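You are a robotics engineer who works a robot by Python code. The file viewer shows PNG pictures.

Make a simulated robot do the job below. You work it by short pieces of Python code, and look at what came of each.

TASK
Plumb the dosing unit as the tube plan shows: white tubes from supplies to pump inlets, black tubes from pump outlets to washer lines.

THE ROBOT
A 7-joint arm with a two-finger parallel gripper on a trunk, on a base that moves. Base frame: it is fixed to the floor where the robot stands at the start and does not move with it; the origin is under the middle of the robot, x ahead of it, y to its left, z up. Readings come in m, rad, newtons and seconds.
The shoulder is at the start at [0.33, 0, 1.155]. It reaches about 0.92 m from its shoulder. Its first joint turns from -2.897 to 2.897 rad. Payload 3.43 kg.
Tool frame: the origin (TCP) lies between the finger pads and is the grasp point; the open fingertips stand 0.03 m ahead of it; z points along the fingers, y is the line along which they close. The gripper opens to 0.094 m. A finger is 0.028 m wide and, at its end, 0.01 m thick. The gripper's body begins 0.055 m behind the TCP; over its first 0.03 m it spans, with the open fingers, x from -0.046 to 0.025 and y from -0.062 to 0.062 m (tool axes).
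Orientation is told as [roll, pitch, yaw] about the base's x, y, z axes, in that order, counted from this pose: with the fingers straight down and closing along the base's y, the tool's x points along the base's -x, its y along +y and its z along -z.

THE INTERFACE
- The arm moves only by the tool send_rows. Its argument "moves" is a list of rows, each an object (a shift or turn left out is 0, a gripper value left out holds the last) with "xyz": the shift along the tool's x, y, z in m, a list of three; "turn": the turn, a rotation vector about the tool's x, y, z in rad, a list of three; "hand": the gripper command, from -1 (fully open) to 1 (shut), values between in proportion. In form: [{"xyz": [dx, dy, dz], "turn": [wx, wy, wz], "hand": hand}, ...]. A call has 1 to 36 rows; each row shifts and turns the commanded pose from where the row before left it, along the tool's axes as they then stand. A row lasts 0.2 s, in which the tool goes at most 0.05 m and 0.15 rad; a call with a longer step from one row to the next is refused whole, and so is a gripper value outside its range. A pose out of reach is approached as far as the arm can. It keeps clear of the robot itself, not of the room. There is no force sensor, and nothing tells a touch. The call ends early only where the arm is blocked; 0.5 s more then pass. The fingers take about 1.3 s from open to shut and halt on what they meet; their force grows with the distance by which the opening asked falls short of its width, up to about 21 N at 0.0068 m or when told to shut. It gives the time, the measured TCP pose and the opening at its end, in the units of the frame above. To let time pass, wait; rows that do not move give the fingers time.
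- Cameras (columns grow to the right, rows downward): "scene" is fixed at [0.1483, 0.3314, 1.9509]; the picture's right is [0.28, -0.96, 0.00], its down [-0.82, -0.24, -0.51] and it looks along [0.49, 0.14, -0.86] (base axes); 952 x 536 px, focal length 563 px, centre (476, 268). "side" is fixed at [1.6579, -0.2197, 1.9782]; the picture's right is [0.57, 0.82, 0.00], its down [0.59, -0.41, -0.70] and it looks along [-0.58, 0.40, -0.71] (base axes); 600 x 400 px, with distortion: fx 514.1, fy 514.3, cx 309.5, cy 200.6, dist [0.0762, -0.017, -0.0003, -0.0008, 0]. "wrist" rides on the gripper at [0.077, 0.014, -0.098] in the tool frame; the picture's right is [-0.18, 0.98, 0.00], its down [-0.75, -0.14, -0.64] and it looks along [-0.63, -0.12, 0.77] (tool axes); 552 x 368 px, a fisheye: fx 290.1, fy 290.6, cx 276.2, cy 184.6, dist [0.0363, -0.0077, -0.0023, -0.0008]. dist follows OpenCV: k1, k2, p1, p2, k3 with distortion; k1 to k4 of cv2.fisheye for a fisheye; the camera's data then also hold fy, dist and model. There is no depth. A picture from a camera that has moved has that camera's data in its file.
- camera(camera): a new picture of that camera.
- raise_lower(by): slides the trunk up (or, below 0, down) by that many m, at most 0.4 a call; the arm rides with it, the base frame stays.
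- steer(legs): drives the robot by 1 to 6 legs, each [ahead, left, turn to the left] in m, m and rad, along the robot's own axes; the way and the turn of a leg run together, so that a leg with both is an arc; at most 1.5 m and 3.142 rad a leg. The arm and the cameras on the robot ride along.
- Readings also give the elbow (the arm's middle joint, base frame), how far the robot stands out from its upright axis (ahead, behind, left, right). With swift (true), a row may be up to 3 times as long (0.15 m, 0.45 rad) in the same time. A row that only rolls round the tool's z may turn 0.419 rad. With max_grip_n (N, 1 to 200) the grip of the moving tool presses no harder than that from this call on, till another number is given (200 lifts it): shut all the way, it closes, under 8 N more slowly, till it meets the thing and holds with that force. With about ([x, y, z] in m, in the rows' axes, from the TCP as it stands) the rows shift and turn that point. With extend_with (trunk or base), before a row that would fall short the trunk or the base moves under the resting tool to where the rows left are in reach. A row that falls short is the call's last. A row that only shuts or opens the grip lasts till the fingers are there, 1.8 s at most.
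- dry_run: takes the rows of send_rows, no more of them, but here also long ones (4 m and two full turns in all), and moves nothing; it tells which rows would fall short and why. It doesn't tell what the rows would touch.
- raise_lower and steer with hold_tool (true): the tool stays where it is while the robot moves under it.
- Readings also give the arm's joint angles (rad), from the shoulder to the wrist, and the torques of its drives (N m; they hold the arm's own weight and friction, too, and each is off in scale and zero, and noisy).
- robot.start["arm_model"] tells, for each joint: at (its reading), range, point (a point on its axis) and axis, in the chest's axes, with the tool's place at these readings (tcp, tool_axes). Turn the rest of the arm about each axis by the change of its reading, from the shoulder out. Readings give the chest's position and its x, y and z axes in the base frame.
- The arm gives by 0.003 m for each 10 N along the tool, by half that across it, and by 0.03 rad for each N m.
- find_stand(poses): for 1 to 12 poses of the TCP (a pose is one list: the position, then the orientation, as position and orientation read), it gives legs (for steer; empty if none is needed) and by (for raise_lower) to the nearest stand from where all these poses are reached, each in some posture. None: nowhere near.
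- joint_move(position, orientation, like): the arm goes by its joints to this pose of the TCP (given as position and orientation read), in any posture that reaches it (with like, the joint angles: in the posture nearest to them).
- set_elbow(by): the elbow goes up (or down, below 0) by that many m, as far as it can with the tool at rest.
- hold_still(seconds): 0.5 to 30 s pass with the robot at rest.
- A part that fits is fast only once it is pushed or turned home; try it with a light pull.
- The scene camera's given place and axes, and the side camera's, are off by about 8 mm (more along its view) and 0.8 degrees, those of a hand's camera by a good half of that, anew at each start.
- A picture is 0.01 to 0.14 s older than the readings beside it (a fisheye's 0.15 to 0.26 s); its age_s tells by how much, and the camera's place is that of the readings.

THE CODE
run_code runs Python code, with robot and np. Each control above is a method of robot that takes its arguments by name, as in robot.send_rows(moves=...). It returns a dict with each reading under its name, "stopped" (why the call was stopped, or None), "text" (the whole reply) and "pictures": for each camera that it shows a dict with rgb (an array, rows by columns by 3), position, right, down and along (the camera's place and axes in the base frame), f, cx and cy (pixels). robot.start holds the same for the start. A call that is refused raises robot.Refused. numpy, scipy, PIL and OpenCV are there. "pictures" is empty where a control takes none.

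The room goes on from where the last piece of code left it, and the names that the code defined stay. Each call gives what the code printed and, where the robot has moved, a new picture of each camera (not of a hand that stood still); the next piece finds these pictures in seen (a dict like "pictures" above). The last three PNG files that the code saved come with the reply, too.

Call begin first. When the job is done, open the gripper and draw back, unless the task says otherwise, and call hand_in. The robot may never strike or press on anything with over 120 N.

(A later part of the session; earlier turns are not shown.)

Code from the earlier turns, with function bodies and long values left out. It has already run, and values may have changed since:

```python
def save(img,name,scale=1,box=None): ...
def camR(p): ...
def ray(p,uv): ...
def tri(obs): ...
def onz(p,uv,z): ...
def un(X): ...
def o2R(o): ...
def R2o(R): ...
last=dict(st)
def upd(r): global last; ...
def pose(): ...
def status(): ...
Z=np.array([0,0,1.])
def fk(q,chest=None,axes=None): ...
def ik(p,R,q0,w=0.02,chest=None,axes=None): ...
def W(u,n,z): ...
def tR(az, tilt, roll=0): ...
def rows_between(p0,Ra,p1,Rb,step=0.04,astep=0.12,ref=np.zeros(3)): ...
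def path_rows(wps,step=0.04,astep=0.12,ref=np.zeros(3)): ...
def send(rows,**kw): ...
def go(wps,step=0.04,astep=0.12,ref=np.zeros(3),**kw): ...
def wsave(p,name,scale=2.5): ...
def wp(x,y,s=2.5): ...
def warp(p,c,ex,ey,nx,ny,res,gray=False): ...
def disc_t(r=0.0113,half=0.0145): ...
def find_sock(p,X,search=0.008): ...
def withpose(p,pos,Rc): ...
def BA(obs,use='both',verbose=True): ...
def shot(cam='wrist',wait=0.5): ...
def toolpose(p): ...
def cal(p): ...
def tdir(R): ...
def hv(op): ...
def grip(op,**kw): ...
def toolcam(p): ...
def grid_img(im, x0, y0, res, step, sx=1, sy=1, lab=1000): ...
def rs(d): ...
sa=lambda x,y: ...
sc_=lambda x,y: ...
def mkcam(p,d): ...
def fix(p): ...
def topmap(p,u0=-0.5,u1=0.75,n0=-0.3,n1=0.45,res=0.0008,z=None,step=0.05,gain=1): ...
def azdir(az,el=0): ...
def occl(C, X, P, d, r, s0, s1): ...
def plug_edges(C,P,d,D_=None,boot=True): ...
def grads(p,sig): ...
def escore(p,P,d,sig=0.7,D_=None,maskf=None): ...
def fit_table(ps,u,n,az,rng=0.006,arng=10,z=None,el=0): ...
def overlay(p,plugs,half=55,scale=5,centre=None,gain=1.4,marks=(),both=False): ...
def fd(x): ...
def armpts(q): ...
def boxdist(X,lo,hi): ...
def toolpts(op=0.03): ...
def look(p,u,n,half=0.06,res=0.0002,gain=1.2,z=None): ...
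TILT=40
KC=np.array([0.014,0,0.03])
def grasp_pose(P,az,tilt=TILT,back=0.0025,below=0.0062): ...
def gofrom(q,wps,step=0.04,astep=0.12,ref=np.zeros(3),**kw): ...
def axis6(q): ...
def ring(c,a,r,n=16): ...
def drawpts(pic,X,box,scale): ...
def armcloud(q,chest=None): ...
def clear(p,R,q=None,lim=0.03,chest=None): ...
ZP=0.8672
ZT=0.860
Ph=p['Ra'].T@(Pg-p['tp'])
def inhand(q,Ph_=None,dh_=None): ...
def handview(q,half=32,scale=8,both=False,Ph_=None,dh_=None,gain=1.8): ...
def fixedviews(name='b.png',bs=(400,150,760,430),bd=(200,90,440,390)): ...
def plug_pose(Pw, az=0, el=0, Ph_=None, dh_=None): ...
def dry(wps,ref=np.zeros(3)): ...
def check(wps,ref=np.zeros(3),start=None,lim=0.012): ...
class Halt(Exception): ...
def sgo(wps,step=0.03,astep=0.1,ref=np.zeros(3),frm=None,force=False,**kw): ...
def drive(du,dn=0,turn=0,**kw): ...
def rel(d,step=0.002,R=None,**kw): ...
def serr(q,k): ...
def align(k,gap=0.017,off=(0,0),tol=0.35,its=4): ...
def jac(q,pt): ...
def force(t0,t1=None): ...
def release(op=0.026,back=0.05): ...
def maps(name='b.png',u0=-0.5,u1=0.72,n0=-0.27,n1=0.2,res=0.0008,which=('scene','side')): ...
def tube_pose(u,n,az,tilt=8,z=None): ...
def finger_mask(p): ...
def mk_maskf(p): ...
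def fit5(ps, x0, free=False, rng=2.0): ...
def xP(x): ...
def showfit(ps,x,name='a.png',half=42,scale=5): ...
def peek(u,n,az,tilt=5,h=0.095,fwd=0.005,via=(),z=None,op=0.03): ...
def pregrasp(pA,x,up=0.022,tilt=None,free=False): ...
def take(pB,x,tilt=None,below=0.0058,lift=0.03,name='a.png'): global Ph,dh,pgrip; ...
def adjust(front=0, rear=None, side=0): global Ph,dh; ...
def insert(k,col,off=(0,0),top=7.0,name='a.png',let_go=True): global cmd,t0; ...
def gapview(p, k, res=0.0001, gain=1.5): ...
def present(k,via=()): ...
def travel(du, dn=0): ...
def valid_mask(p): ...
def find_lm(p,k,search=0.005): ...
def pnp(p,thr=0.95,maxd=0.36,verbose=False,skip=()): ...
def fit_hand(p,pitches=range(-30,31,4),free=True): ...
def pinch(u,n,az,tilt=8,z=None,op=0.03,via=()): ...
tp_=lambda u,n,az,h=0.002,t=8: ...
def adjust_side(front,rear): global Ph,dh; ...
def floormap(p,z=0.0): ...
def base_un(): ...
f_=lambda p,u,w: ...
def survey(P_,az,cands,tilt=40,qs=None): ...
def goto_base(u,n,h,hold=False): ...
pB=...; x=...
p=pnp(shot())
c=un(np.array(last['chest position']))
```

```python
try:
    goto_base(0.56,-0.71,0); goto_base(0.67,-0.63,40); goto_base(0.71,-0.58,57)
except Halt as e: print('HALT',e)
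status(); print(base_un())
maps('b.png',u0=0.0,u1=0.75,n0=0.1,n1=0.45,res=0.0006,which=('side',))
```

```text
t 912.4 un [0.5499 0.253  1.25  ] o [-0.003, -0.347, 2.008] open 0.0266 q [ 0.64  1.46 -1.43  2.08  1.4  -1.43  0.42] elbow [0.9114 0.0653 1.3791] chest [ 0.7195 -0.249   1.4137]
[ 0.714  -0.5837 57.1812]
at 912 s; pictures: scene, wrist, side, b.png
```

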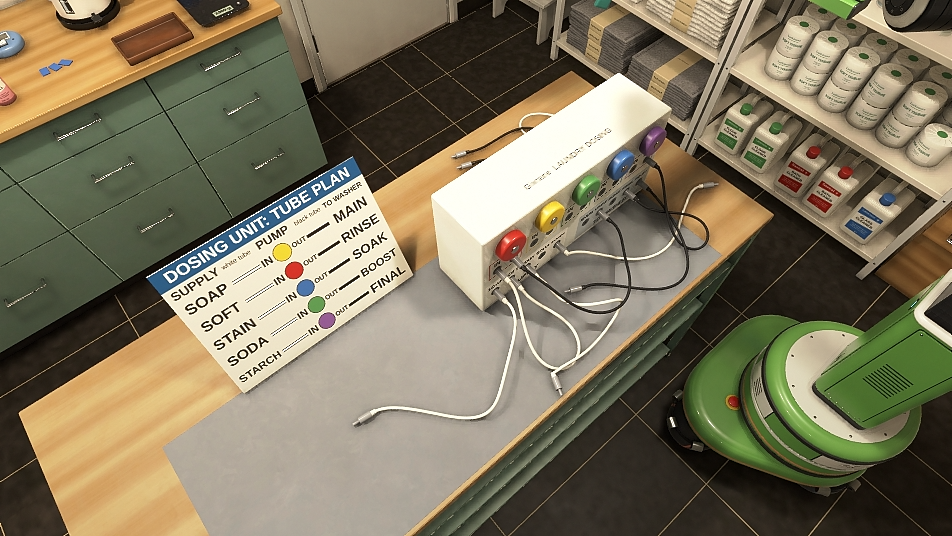

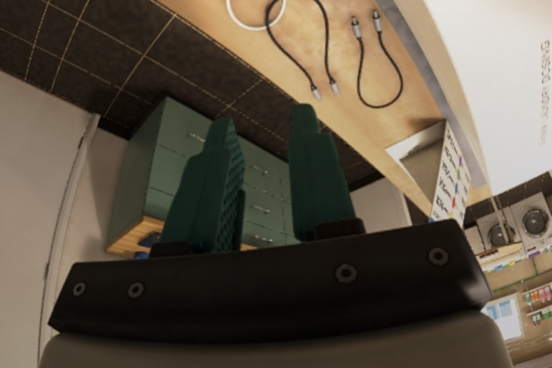

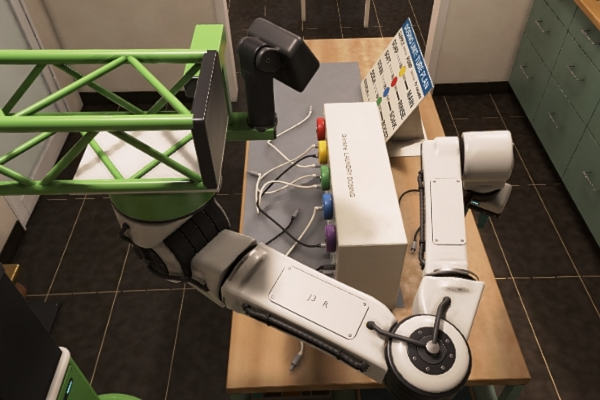

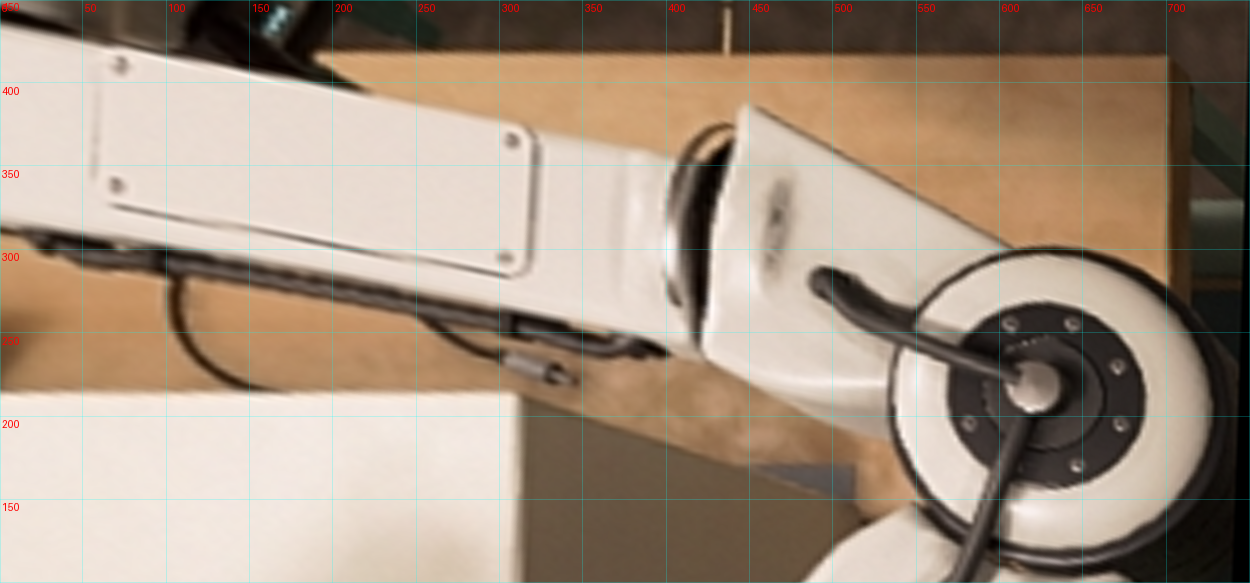

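```python
try:
    sgo([(W(0.52,0.27,1.2),tR(57,-10))])
    p=pnp(shot())
    save(topmap(p,0.05,0.72,0.1,0.44,0.0005),'b.png')
except Halt as e: print('HALT',e)
status()
```

```text
t 915.1 un [0.5199 0.2707 1.2   ] o [0.001, 0.169, 1.999] open 0.0266 q [ 0.28  1.55 -1.56  1.63  1.61 -1.74  0.36] elbow [0.7889 0.1155 1.402 ] chest [ 0.7196 -0.2493  1.4137]
at 915 s; pictures: scene, wrist, side, b.png
```

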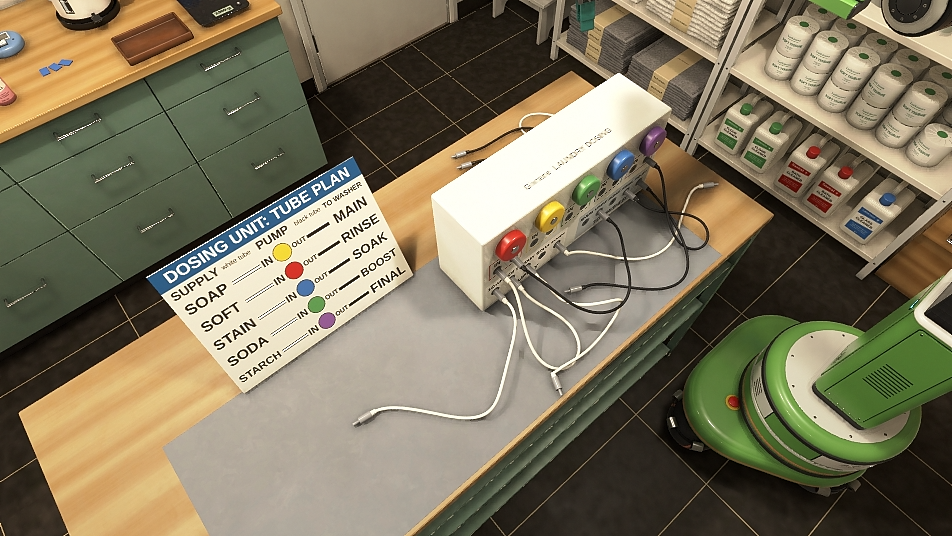

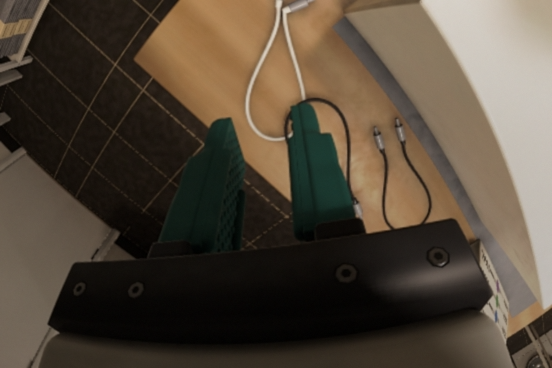

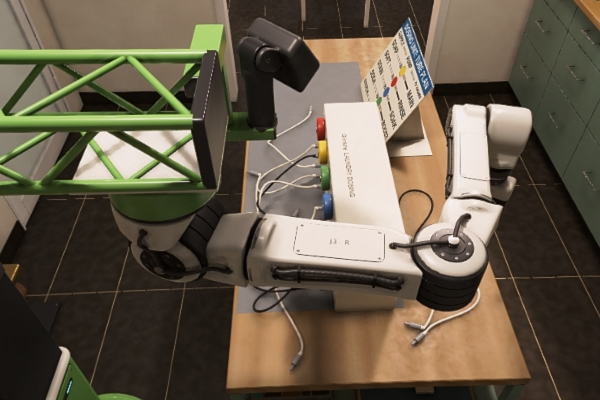

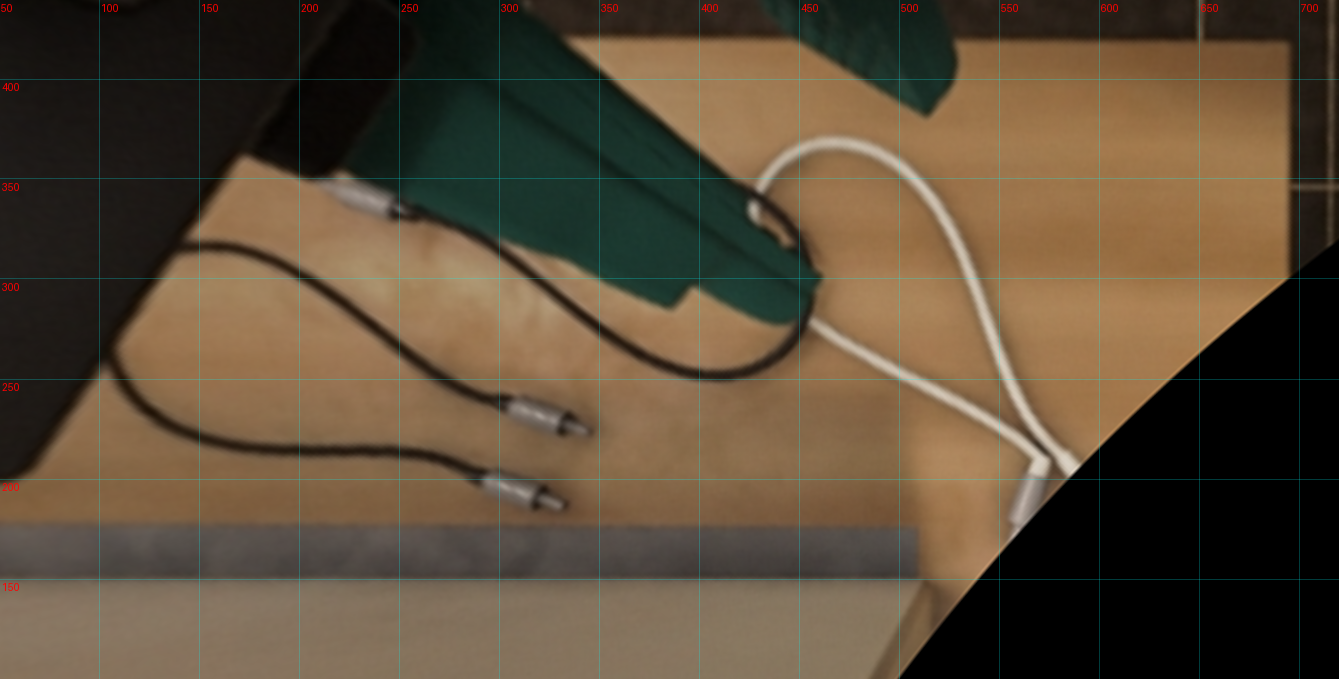

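```python
am=robot.start['arm_model']
print([j['range'] for j in am['joints']] if 'joints' in am else am)
def trygrasp(u,n,az,a0=57):
    gp,gR=grasp_pose(W(u,n,ZP),az,TILT)
    k=max(1,int(abs(az-a0)/50)); wps=[(W(u,n+0.03,1.15),tR(a0+(az-a0)*(i+1)/k,0)) for i in range(k)]+[(gp+Z*0.06,gR),(gp,gR)]
    t,w,q=check(wps); print(u,n,az,'|',t[:260],w,q.round(2))
trygrasp(0.612,0.175,225); trygrasp(0.612,0.175,-135); trygrasp(0.56,0.175,165)
```

```text
{'at': [0.66288, 1.98968, -0.74613, 2.02528, 2.38691, -2.0087, 1.74079], 'range': [[-2.86234, 2.86234], [-1.15192, 2.16421], [-2.56563, 2.56563], [0.03491, 2.56563], [-2.86234, 2.86234], [-2.00713, 2.00713], [-3.00197, 3.00197]], 'point': [[-0.0002, 0.0, 0.1003], [-0.0002, 0.0, 0.0003], [0.0799, -0.0626, 0.0456], [0.2737, -0.1816, 0.1764], [0.285, -0.0947, 0.2458], [0.3146, 0.1158, 0.3407], [0.3146, 0.1158, 0.2707]], 'axis': [[0.0002, 0.0, -1.0], [-0.6154, -0.7882, -0.0001], [0.72, -0.5622, 0.4069], [-0.6697, -0.4089, 0.62], [-0.1524, 0.8927, 0.4241], [0.9858, 0.1681, 0.0005], [0.0005, 0.0001, -1.0]], 'slides': [False, False, False, False, False, False, False], 'tcp': [0.3147, 0.1158, 0.1357], 'tool_axes': [[-1.0, 0.0011, -0.0005], [0.0011, 1.0, 0.0001], [0.0005, 0.0001, -1.0]]}
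0.612 0.175 225 | every row is in reach {} [-0.01  1.13 -1.98  0.96  1.6  -1.67 -2.88]
0.612 0.175 -135 | would fall short: row 10, 11, 12, 13, 14, 15, 16 (row 10: joint 6, 7 at its end (1 is at the shoulder); short by 0.001 m and 0.087 rad; another posture of the arm reaches the last pose; with extend_with the robot looks for a place from which the rows are in re {'unit-fore': 0.0, 'unit-elbow': 0.0, 'pumps-fore': 0.0, 'pumps-elbow': 0.0} [-0.72  0.86  0.93  0.45 -1.02 -1.8   2.7 ]
0.56 0.175 165 | every row is in reach {} [ 0.17  1.04 -1.65  0.87  1.78 -1.57 -2.22]
at 915 s; pictures: scene, wrist, side
```

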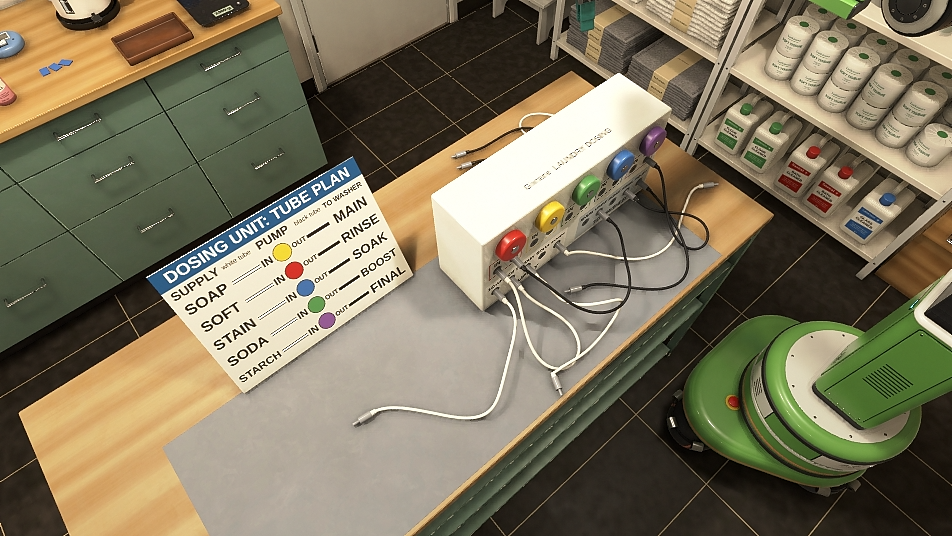

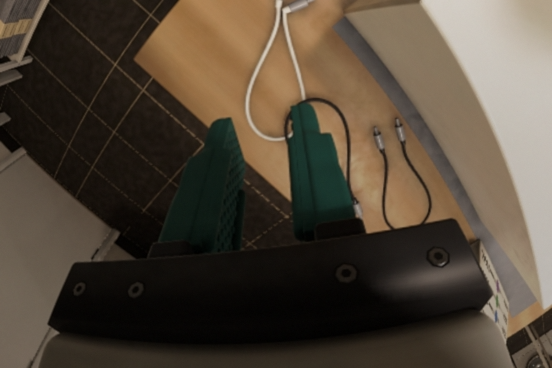

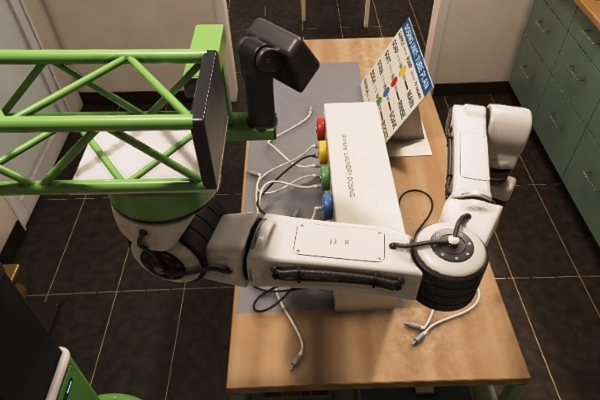

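```python
try:
    pA=peek(0.607,0.185,222,via=[(W(0.60,0.24,1.16),tR(110,0)),(W(0.62,0.21,1.1),tR(165,0)),(W(0.615,0.19,1.05),tR(222,5))])
    save(look(pA,0.595,0.195,half=0.07,res=0.0002),'a.png')
except Halt as e: print('HALT',e)
status()
```

```text
near: {'unit-wrist': 0.01}
t 923.3 un [0.6128 0.1811 0.9625] o [0.003, -0.094, -1.397] open 0.0296 q [ 0.57  1.32 -2.07  1.9   1.21 -1.27 -2.44] elbow [0.8864 0.0615 1.3055] chest [ 0.7196 -0.2493  1.4134]
at 923 s; pictures: scene, wrist, side, a.png
```

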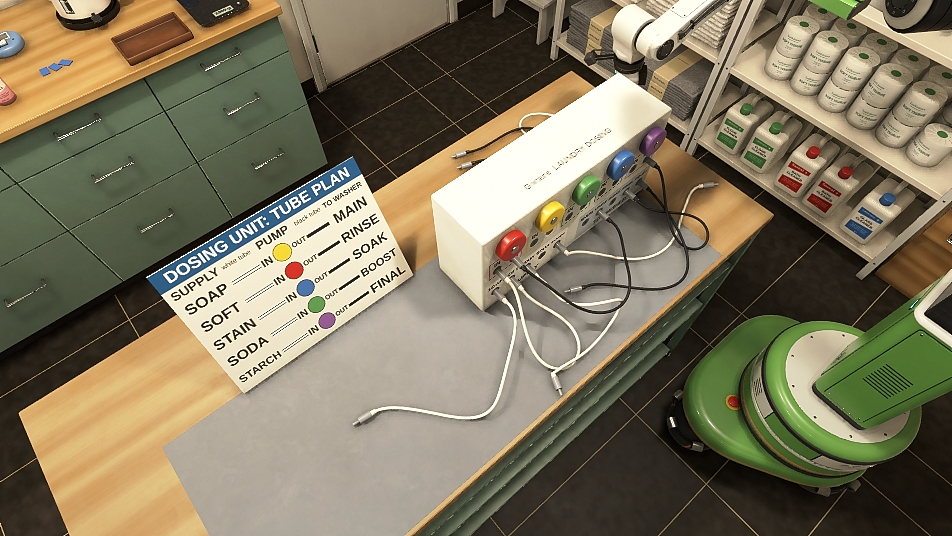

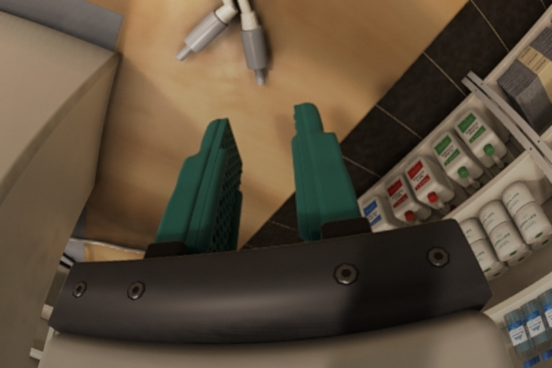

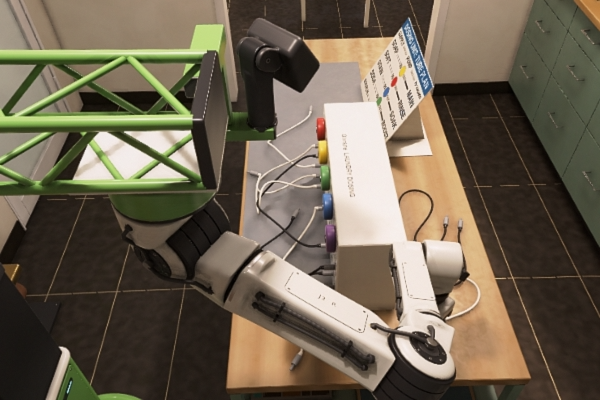

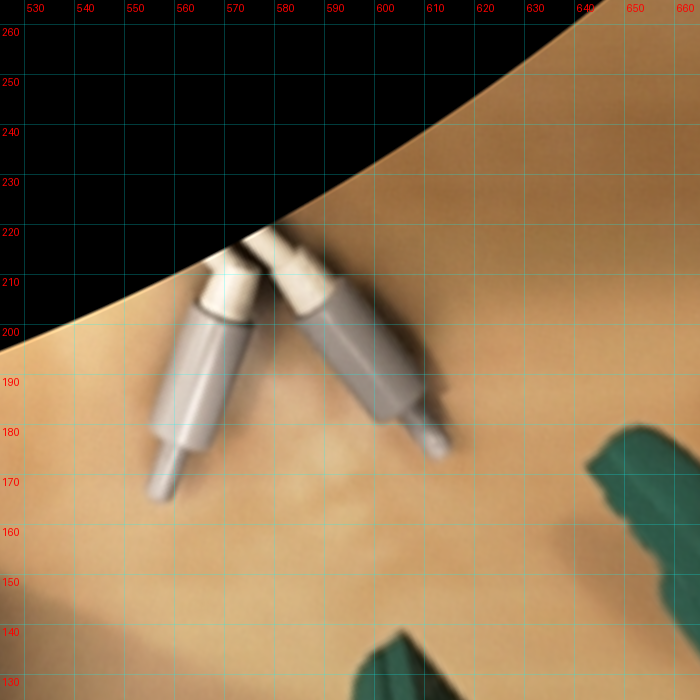

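```python
try:
    az=219; d=un(azdir(az)+W(0,0,0))
    u0,n0=0.6045-0.009*d[0],0.184-0.009*d[1]
    grip(0.025)
    gp,gR=tube_pose(u0,n0,az,8,ZT+0.0015)
    sgo([(gp+Z*0.02,gR)]); p=pnp(shot()); save(look(p,0.595,0.195,half=0.05,res=0.0002),'a.png')
    sgo([(gp,gR)],frm=p,step=0.005)
    grip(0,max_grip_n=15); print(last['opening'])
    if not 0.011<last['opening']<0.015: raise Halt('odd')
    sgo([tp_(u0,n0,az,0.008),tp_(0.635,0.15,205,0.008),tp_(0.645,0.08,188,0.008)],step=0.01,astep=0.05,ref=KC)
except Halt as e: print('HALT',e)
status()
```

```text
near: {'unit-wrist': 0.0}
HALT too near
t 924.2 un [0.6128 0.1814 0.9627] o [0.003, -0.094, -1.397] open 0.0243 q [ 0.57  1.32 -2.07  1.9   1.21 -1.27 -2.44] elbow [0.8864 0.0615 1.3055] chest [ 0.7196 -0.2493  1.4134]
at 924 s; pictures: scene, wrist, side
```

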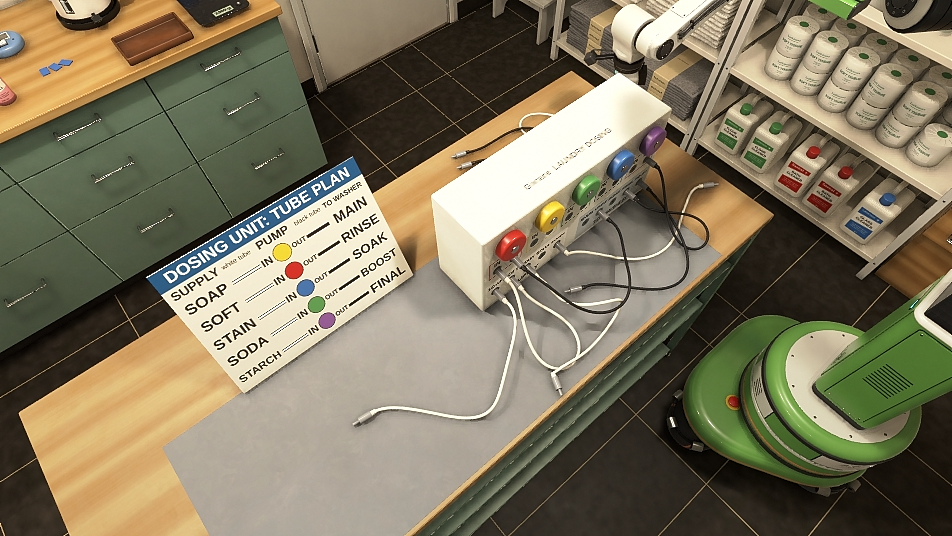

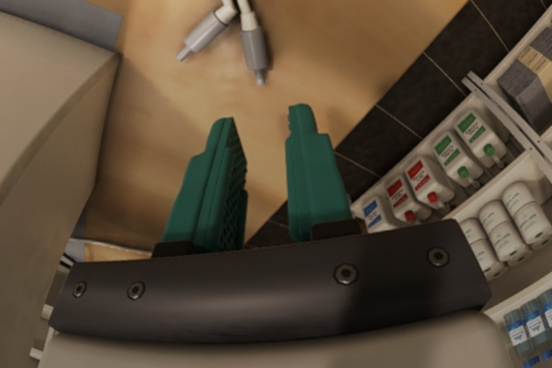

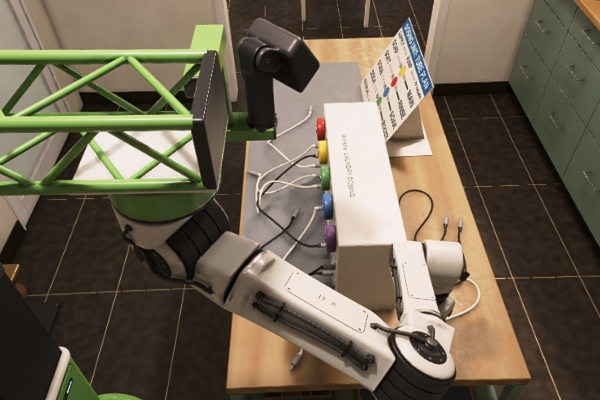

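```python
try:
    az=219
    u0,n0=0.6045-0.008*d[0],0.184-0.008*d[1]
    gp,gR=tube_pose(u0,n0,az,27,ZT+0.0012)
    sgo([(gp+Z*0.07,gR),(gp+Z*0.02,gR)]); p=pnp(shot()); save(look(p,0.595,0.195,half=0.05,res=0.0002),'a.png')
    sgo([(gp,gR)],frm=p,step=0.005)
    grip(0,max_grip_n=15); print(last['opening'])
    if not 0.011<last['opening']<0.015: raise Halt('odd')
    sgo([tp_(u0,n0,az,0.008,27),tp_(0.64,0.155,203,0.008,27),tp_(0.655,0.08,185,0.008,27)],step=0.01,astep=0.05,ref=KC)
except Halt as e: print('HALT',e)
status()
```

```text
0.0131
t 932.6 un [0.6529 0.0877 0.9016] o [-0.003, -0.467, -2.044] open 0.013 q [ 0.66  1.19 -2.13  1.81  1.49 -1.34 -2.02] elbow [0.905  0.0341 1.2581] chest [ 0.7173 -0.2503  1.4138]
at 933 s; pictures: scene, wrist, side, a.png
```

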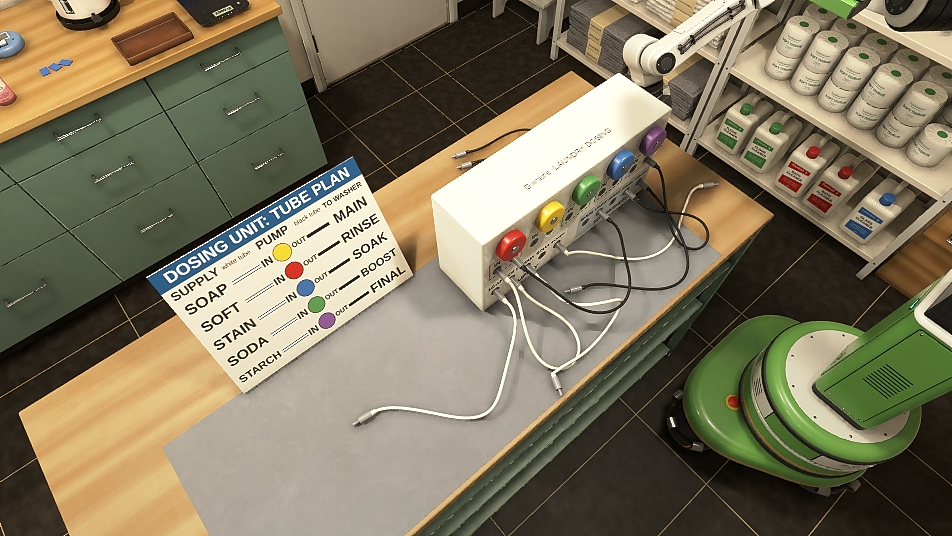

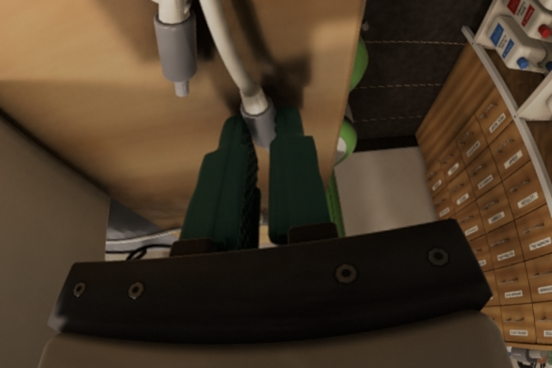

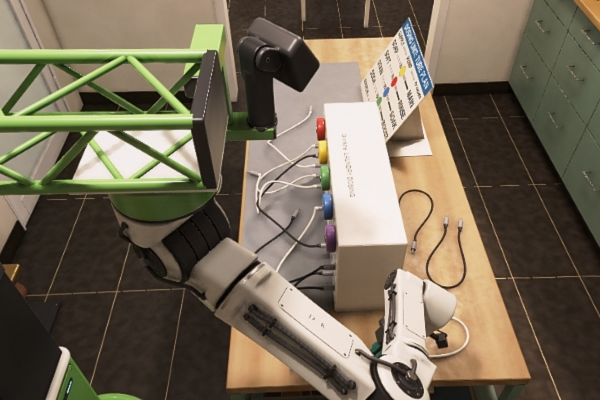

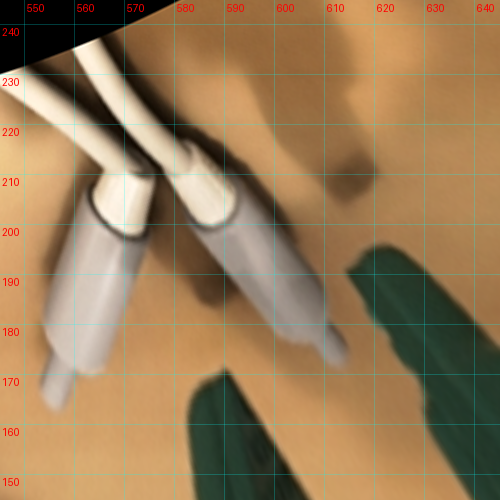

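```python
try:
    sgo([tp_(0.662,0.068,188,0.008,27),tp_(0.662,0.068,188,0.0016,27)],step=0.005,astep=0.05,ref=KC)
    grip(0.026); rel(Z*0.05,step=0.012)
    pA=peek(0.662,0.065,188,tilt=12,fwd=-0.02,op=0.028)
    save(look(pA,0.645,0.085,half=0.07,res=0.0002),'a.png')
except Halt as e: print('HALT',e)
status()
```

```text
t 939.0 un [0.6592 0.0853 0.9634] o [-0.003, -0.209, -1.99] open 0.028 q [ 0.79  1.31 -2.16  2.15  1.21 -1.3  -1.83] elbow [0.9554 0.0146 1.298 ] chest [ 0.718  -0.2503  1.4135]
at 939 s; pictures: scene, wrist, side, a.png
```

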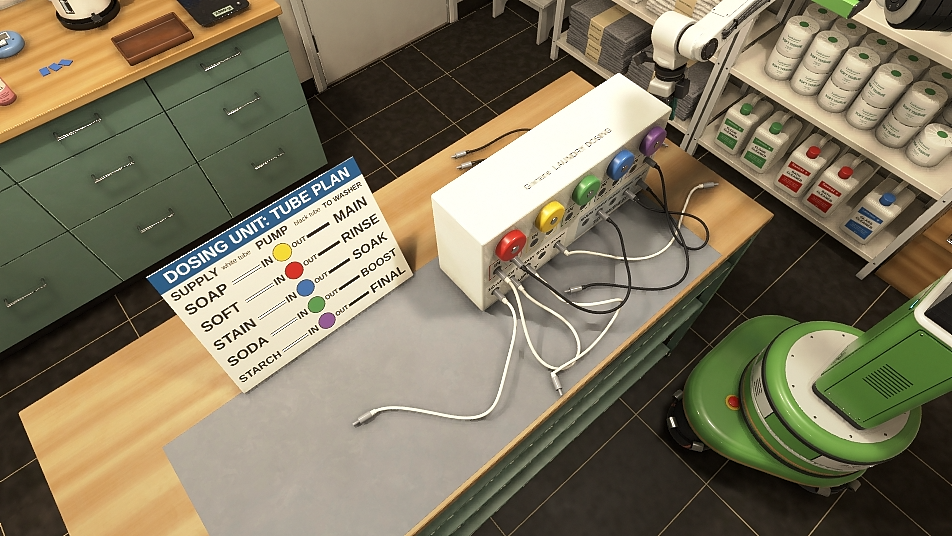

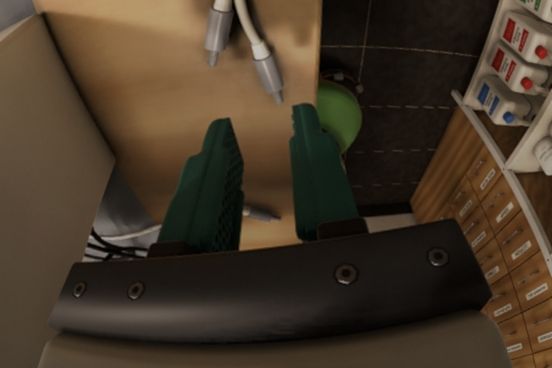

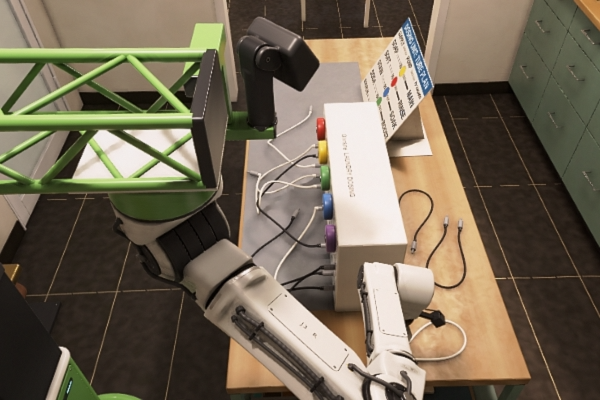

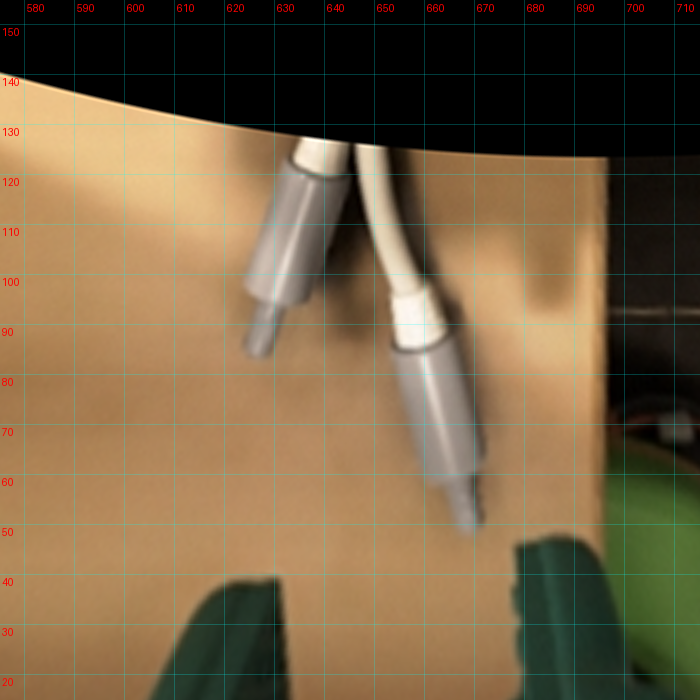

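```python
try:
    grip(0.023)
    f=fit_table([pA],0.6655,0.061,195,0.003,5); print(f)
    pB,x=pregrasp(pA,[f[0]*1000,f[1]*1000,ZP*1000,f[2],0])
except Halt as e: print('HALT',e)
status()
```

```text
(np.float64(0.6664922263762127), np.float64(0.06407904348656411), np.float64(193.06891271943783), np.float64(0.14224797354213492))
fit2 [666.5  63.9 867.4 193.7   1.2] 0.15
t 941.8 un [0.6591 0.0974 0.9145] o [0.007, -0.698, -1.914] open 0.0228 q [ 0.52  1.2  -2.07  1.6   1.72 -1.53 -2.25] elbow [0.865  0.0569 1.2603] chest [ 0.719  -0.2501  1.413 ]
at 942 s; pictures: scene, wrist, side, a.png
```

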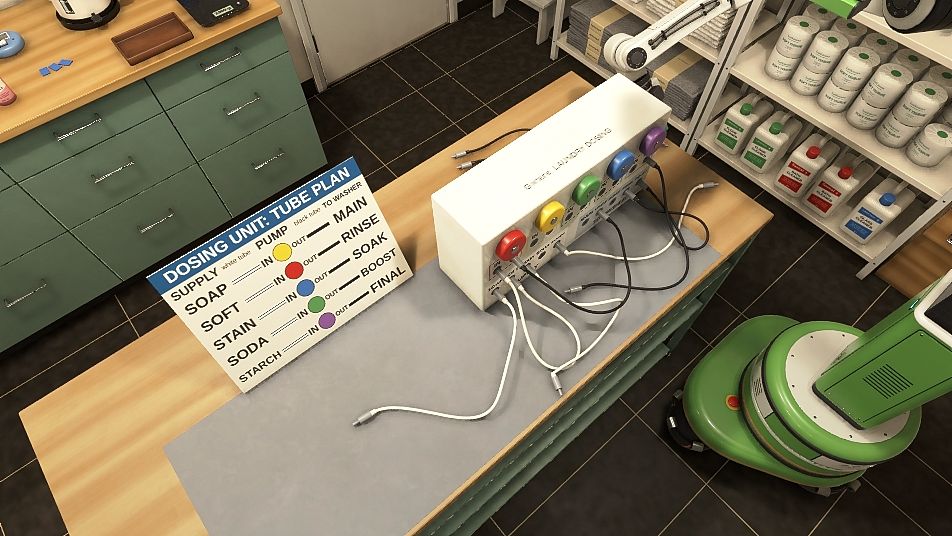

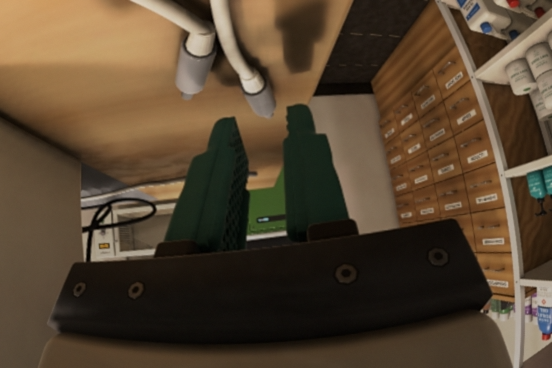

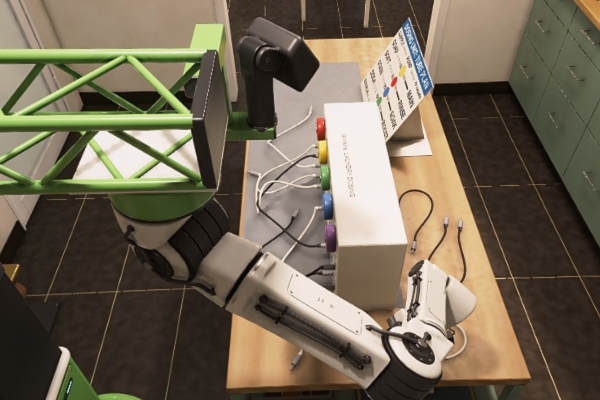

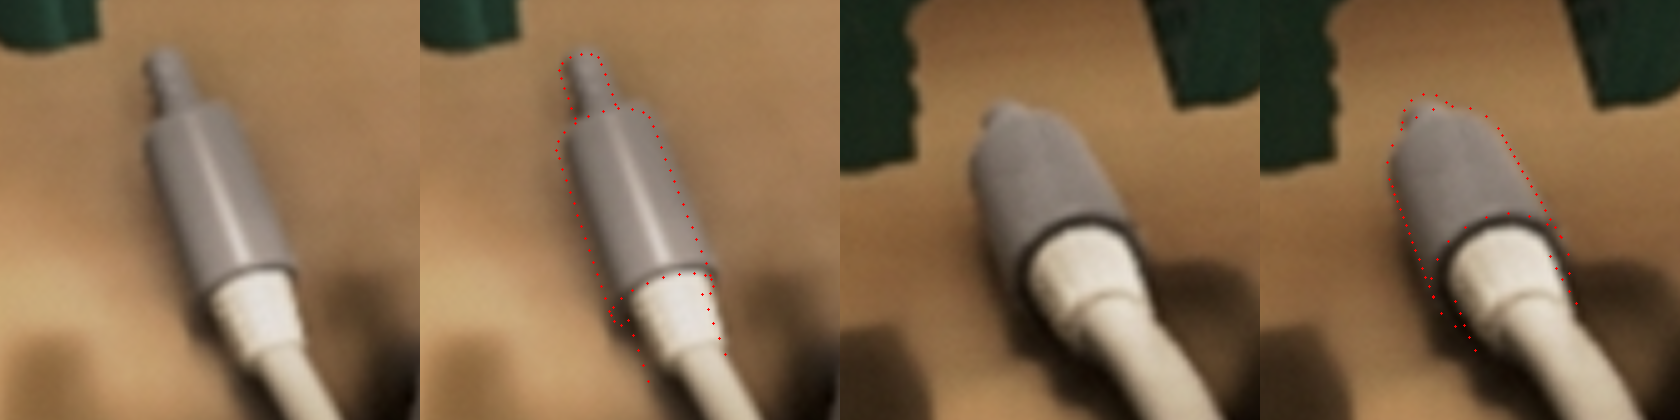

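```python
try:
    x=np.array([666.6,63.4,866.8,193.7,0.4])
    p=take(pB,x,below=0.0062,name='b.png')
    wps=[plug_pose(W(0.66,0.10,0.98),185,10),plug_pose(W(0.65,0.17,1.12),150,15),plug_pose(W(0.63,0.24,1.27),100,25),plug_pose(W(0.62,0.27,1.40),70,35),plug_pose(W(0.62,0.27,1.47),57,38)]
    t,w,q=check(wps,Ph); print(t,w,q.round(2))
except Halt as e: print('HALT',e)
status()
```

```text
Ph [-0.0078  0.0005  0.0411] dh [-0.7701  0.0032  0.638 ]
opening 0.0127
every row is in reach {} [ 1.28  2.03 -1.39  2.17  2.86 -0.15 -0.83]
t 946.5 un [0.6589 0.0958 0.9228] o [0.006, -0.7, -1.901] open 0.0127 q [ 0.52  1.22 -2.07  1.64  1.74 -1.54 -2.24] elbow [0.8656 0.0592 1.2662] chest [ 0.7174 -0.2507  1.4109]
at 947 s; pictures: scene, wrist, side, b.png
```

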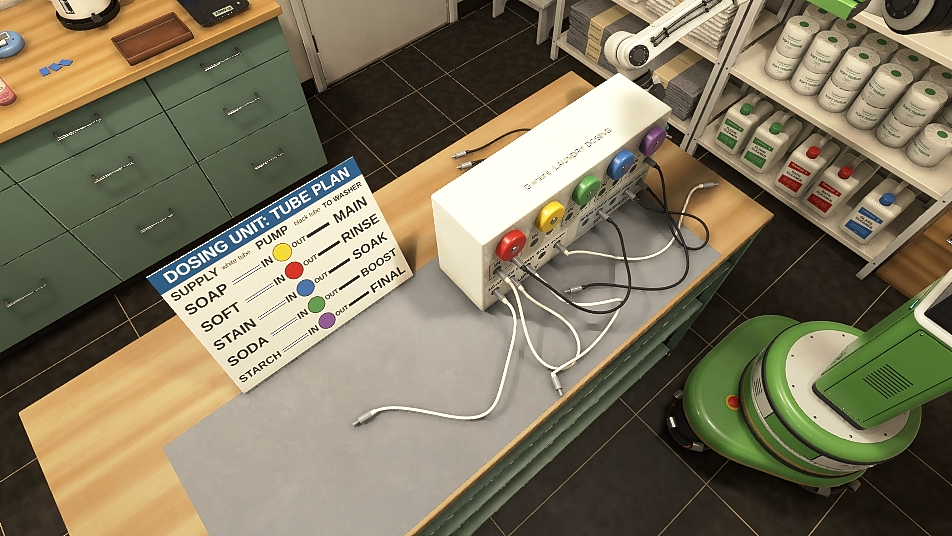

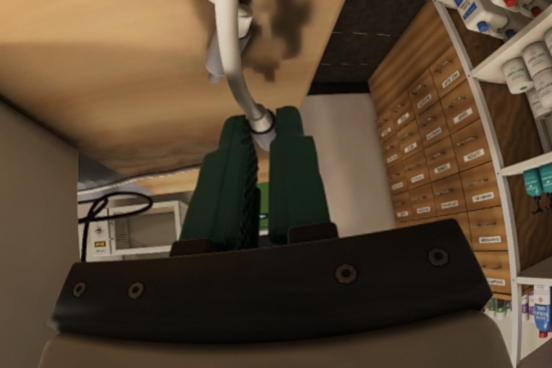

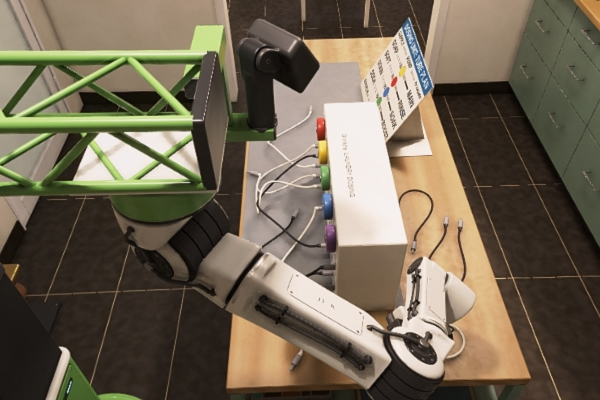

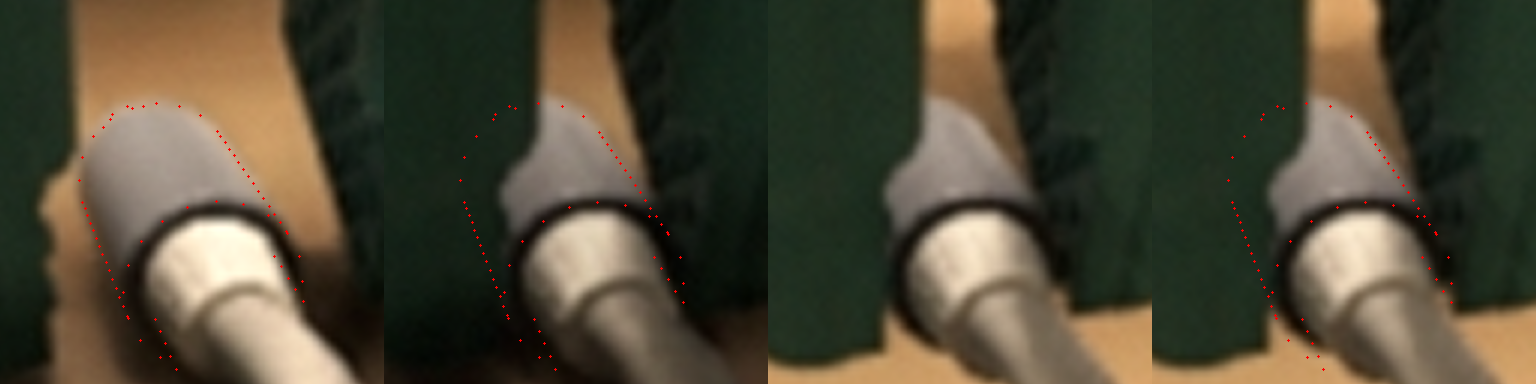

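```python
try:
    sgo([plug_pose(W(0.655,0.10,0.98),185,8),plug_pose(W(0.64,0.16,1.12),160,15),plug_pose(W(0.62,0.22,1.25),110,22)],step=0.025,astep=0.08,ref=Ph)
    a=shot('side')['rgb']; save(a,'a.png'); status()
    sgo([plug_pose(W(0.62,0.26,1.38),65,30),plug_pose(W(0.62,0.27,1.47),40,35)],step=0.025,astep=0.08,ref=Ph)
except Halt as e: print('HALT',e)
status()
```

```text
t 952.4 un [0.6596 0.2326 1.2651] o [-0.001, -1.084, 2.934] open 0.0127 q [ 0.93  1.45 -1.44  1.68  2.48 -1.32 -1.26] elbow [ 0.997  -0.003   1.3728] chest [ 0.7185 -0.2497  1.4077]
t 956.8 un [0.6464 0.2386 1.4714] o [-0.012, -1.307, 1.715] open 0.0127 q [ 1.16  1.49 -1.28  2.45  0.86 -0.78  0.89] elbow [ 1.0476 -0.0736  1.3886] chest [ 0.7185 -0.251   1.4099]
at 957 s; pictures: scene, wrist, side, a.png
```

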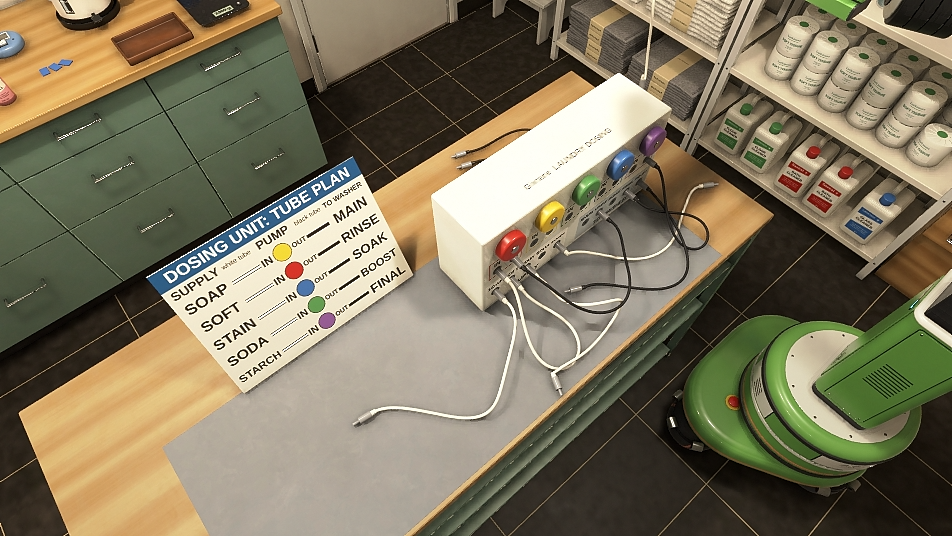

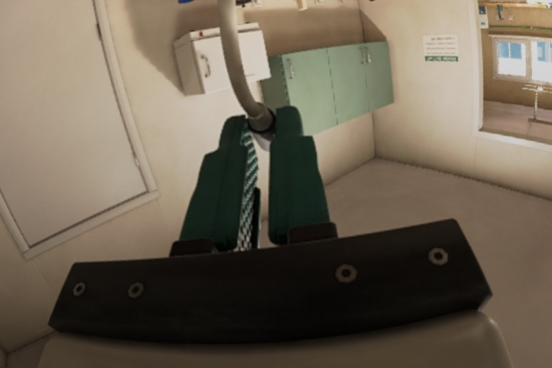

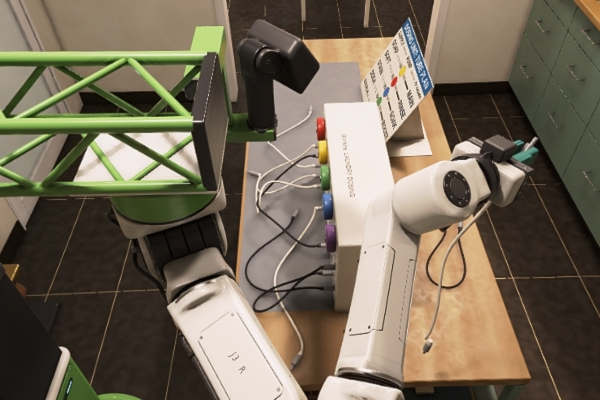

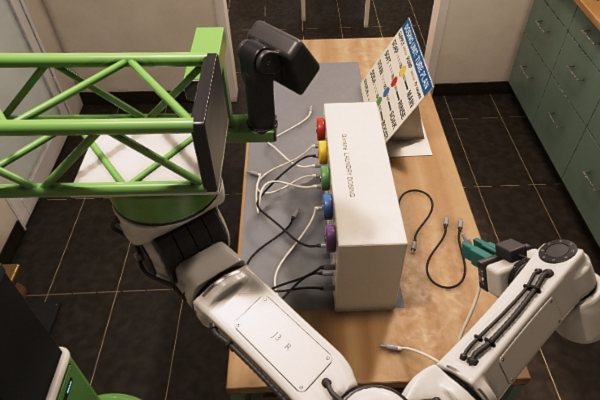

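```python
try:
    goto_base(0.58,-0.655,42,True);goto_base(0.38,-0.70,18,True);goto_base(0.15,-0.71,0,True)
    status()
    for az_ in (40,20,0):
        wps=[plug_pose(W(0.66,0.15,1.48),30,35),plug_pose(W(0.75,-0.02,1.48),az_,35),plug_pose(W(0.8,-0.12,1.48),az_,35)]
        t,w,q=check(wps,Ph); print(az_,t[:200],w,q.round(2))
except Halt as e: print('HALT',e)
```

```text
time_s: 974.4
position: [1.3542, 0.3412, 1.4719]
orientation: [-0.003, -1.302, 1.696]
opening: 0.0127
joint angles: [-0.208, 1.606, -0.969, 0.806, 2.007, -1.004, -0.785]
joint torques: [0.35, 27.61, 6.83, 4.4, 0.24, 0.88, -0.06]
elbow: [1.1311, -0.0805, 1.44]
trunk travel left (down, up): [-0.602, 0.008]
robot x, y, heading: [0.4497, -0.2176, 0.042]
stands out: [0.994, 0.45, 0.551, 0.332]
chest po
t 974.4 un [0.6504 0.2395 1.4719] o [-0.003, -1.302, 1.696] open 0.0127 q [-0.21  1.61 -0.97  0.81  2.01 -1.   -0.78] elbow [ 0.6864 -0.2362  1.44  ] chest [ 0.4528 -0.5258  1.4072]
HALT base off [ 0.0328 -0.0053  2.4064]
at 975 s; pictures: scene, wrist, side
```

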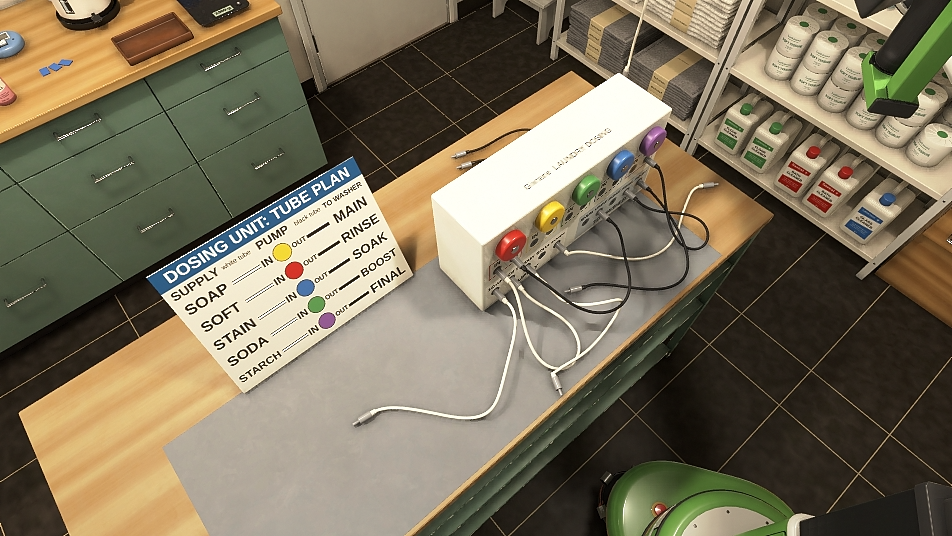

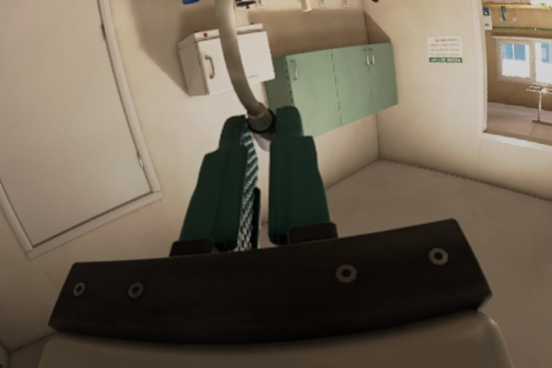

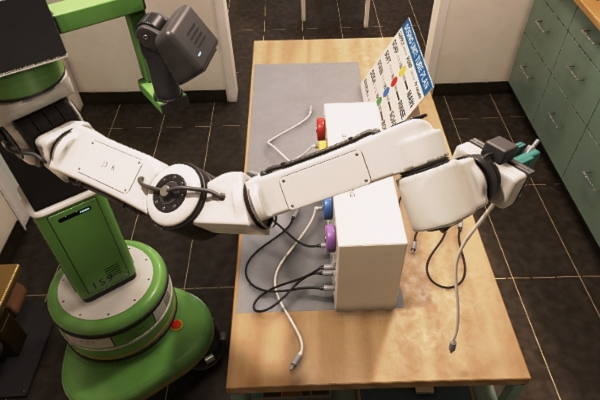

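```python
print(last['text'][380:900])
for az_ in (40,20,0):
    wps=[plug_pose(W(0.68,0.15,1.48),30,35),plug_pose(W(0.77,-0.02,1.48),az_,35),plug_pose(W(0.84,-0.12,1.48),az_,35)]
    t,w,q=check(wps,Ph); print(az_,t[:300],w,q.round(2))
```

```text
551, 0.332]
chest position: [0.7791, -0.2011, 1.4072]
chest axes: [[0.9991, 0.0412, -0.0002], [-0.0412, 0.9991, -0.0001], [0.0002, 0.0001, 1.0]]
cut short: leg 1
40 every row is in reach {} [ 0.73  1.39 -0.8   1.5   2.31 -1.41 -0.73]
20 every row is in reach {} [ 0.94  1.4  -0.95  1.9   2.07 -0.99 -0.39]
0 every row is in reach {} [ 1.05  1.41 -1.1   2.22  1.46 -0.76  0.26]
at 977 s; pictures: scene, wrist, side
```

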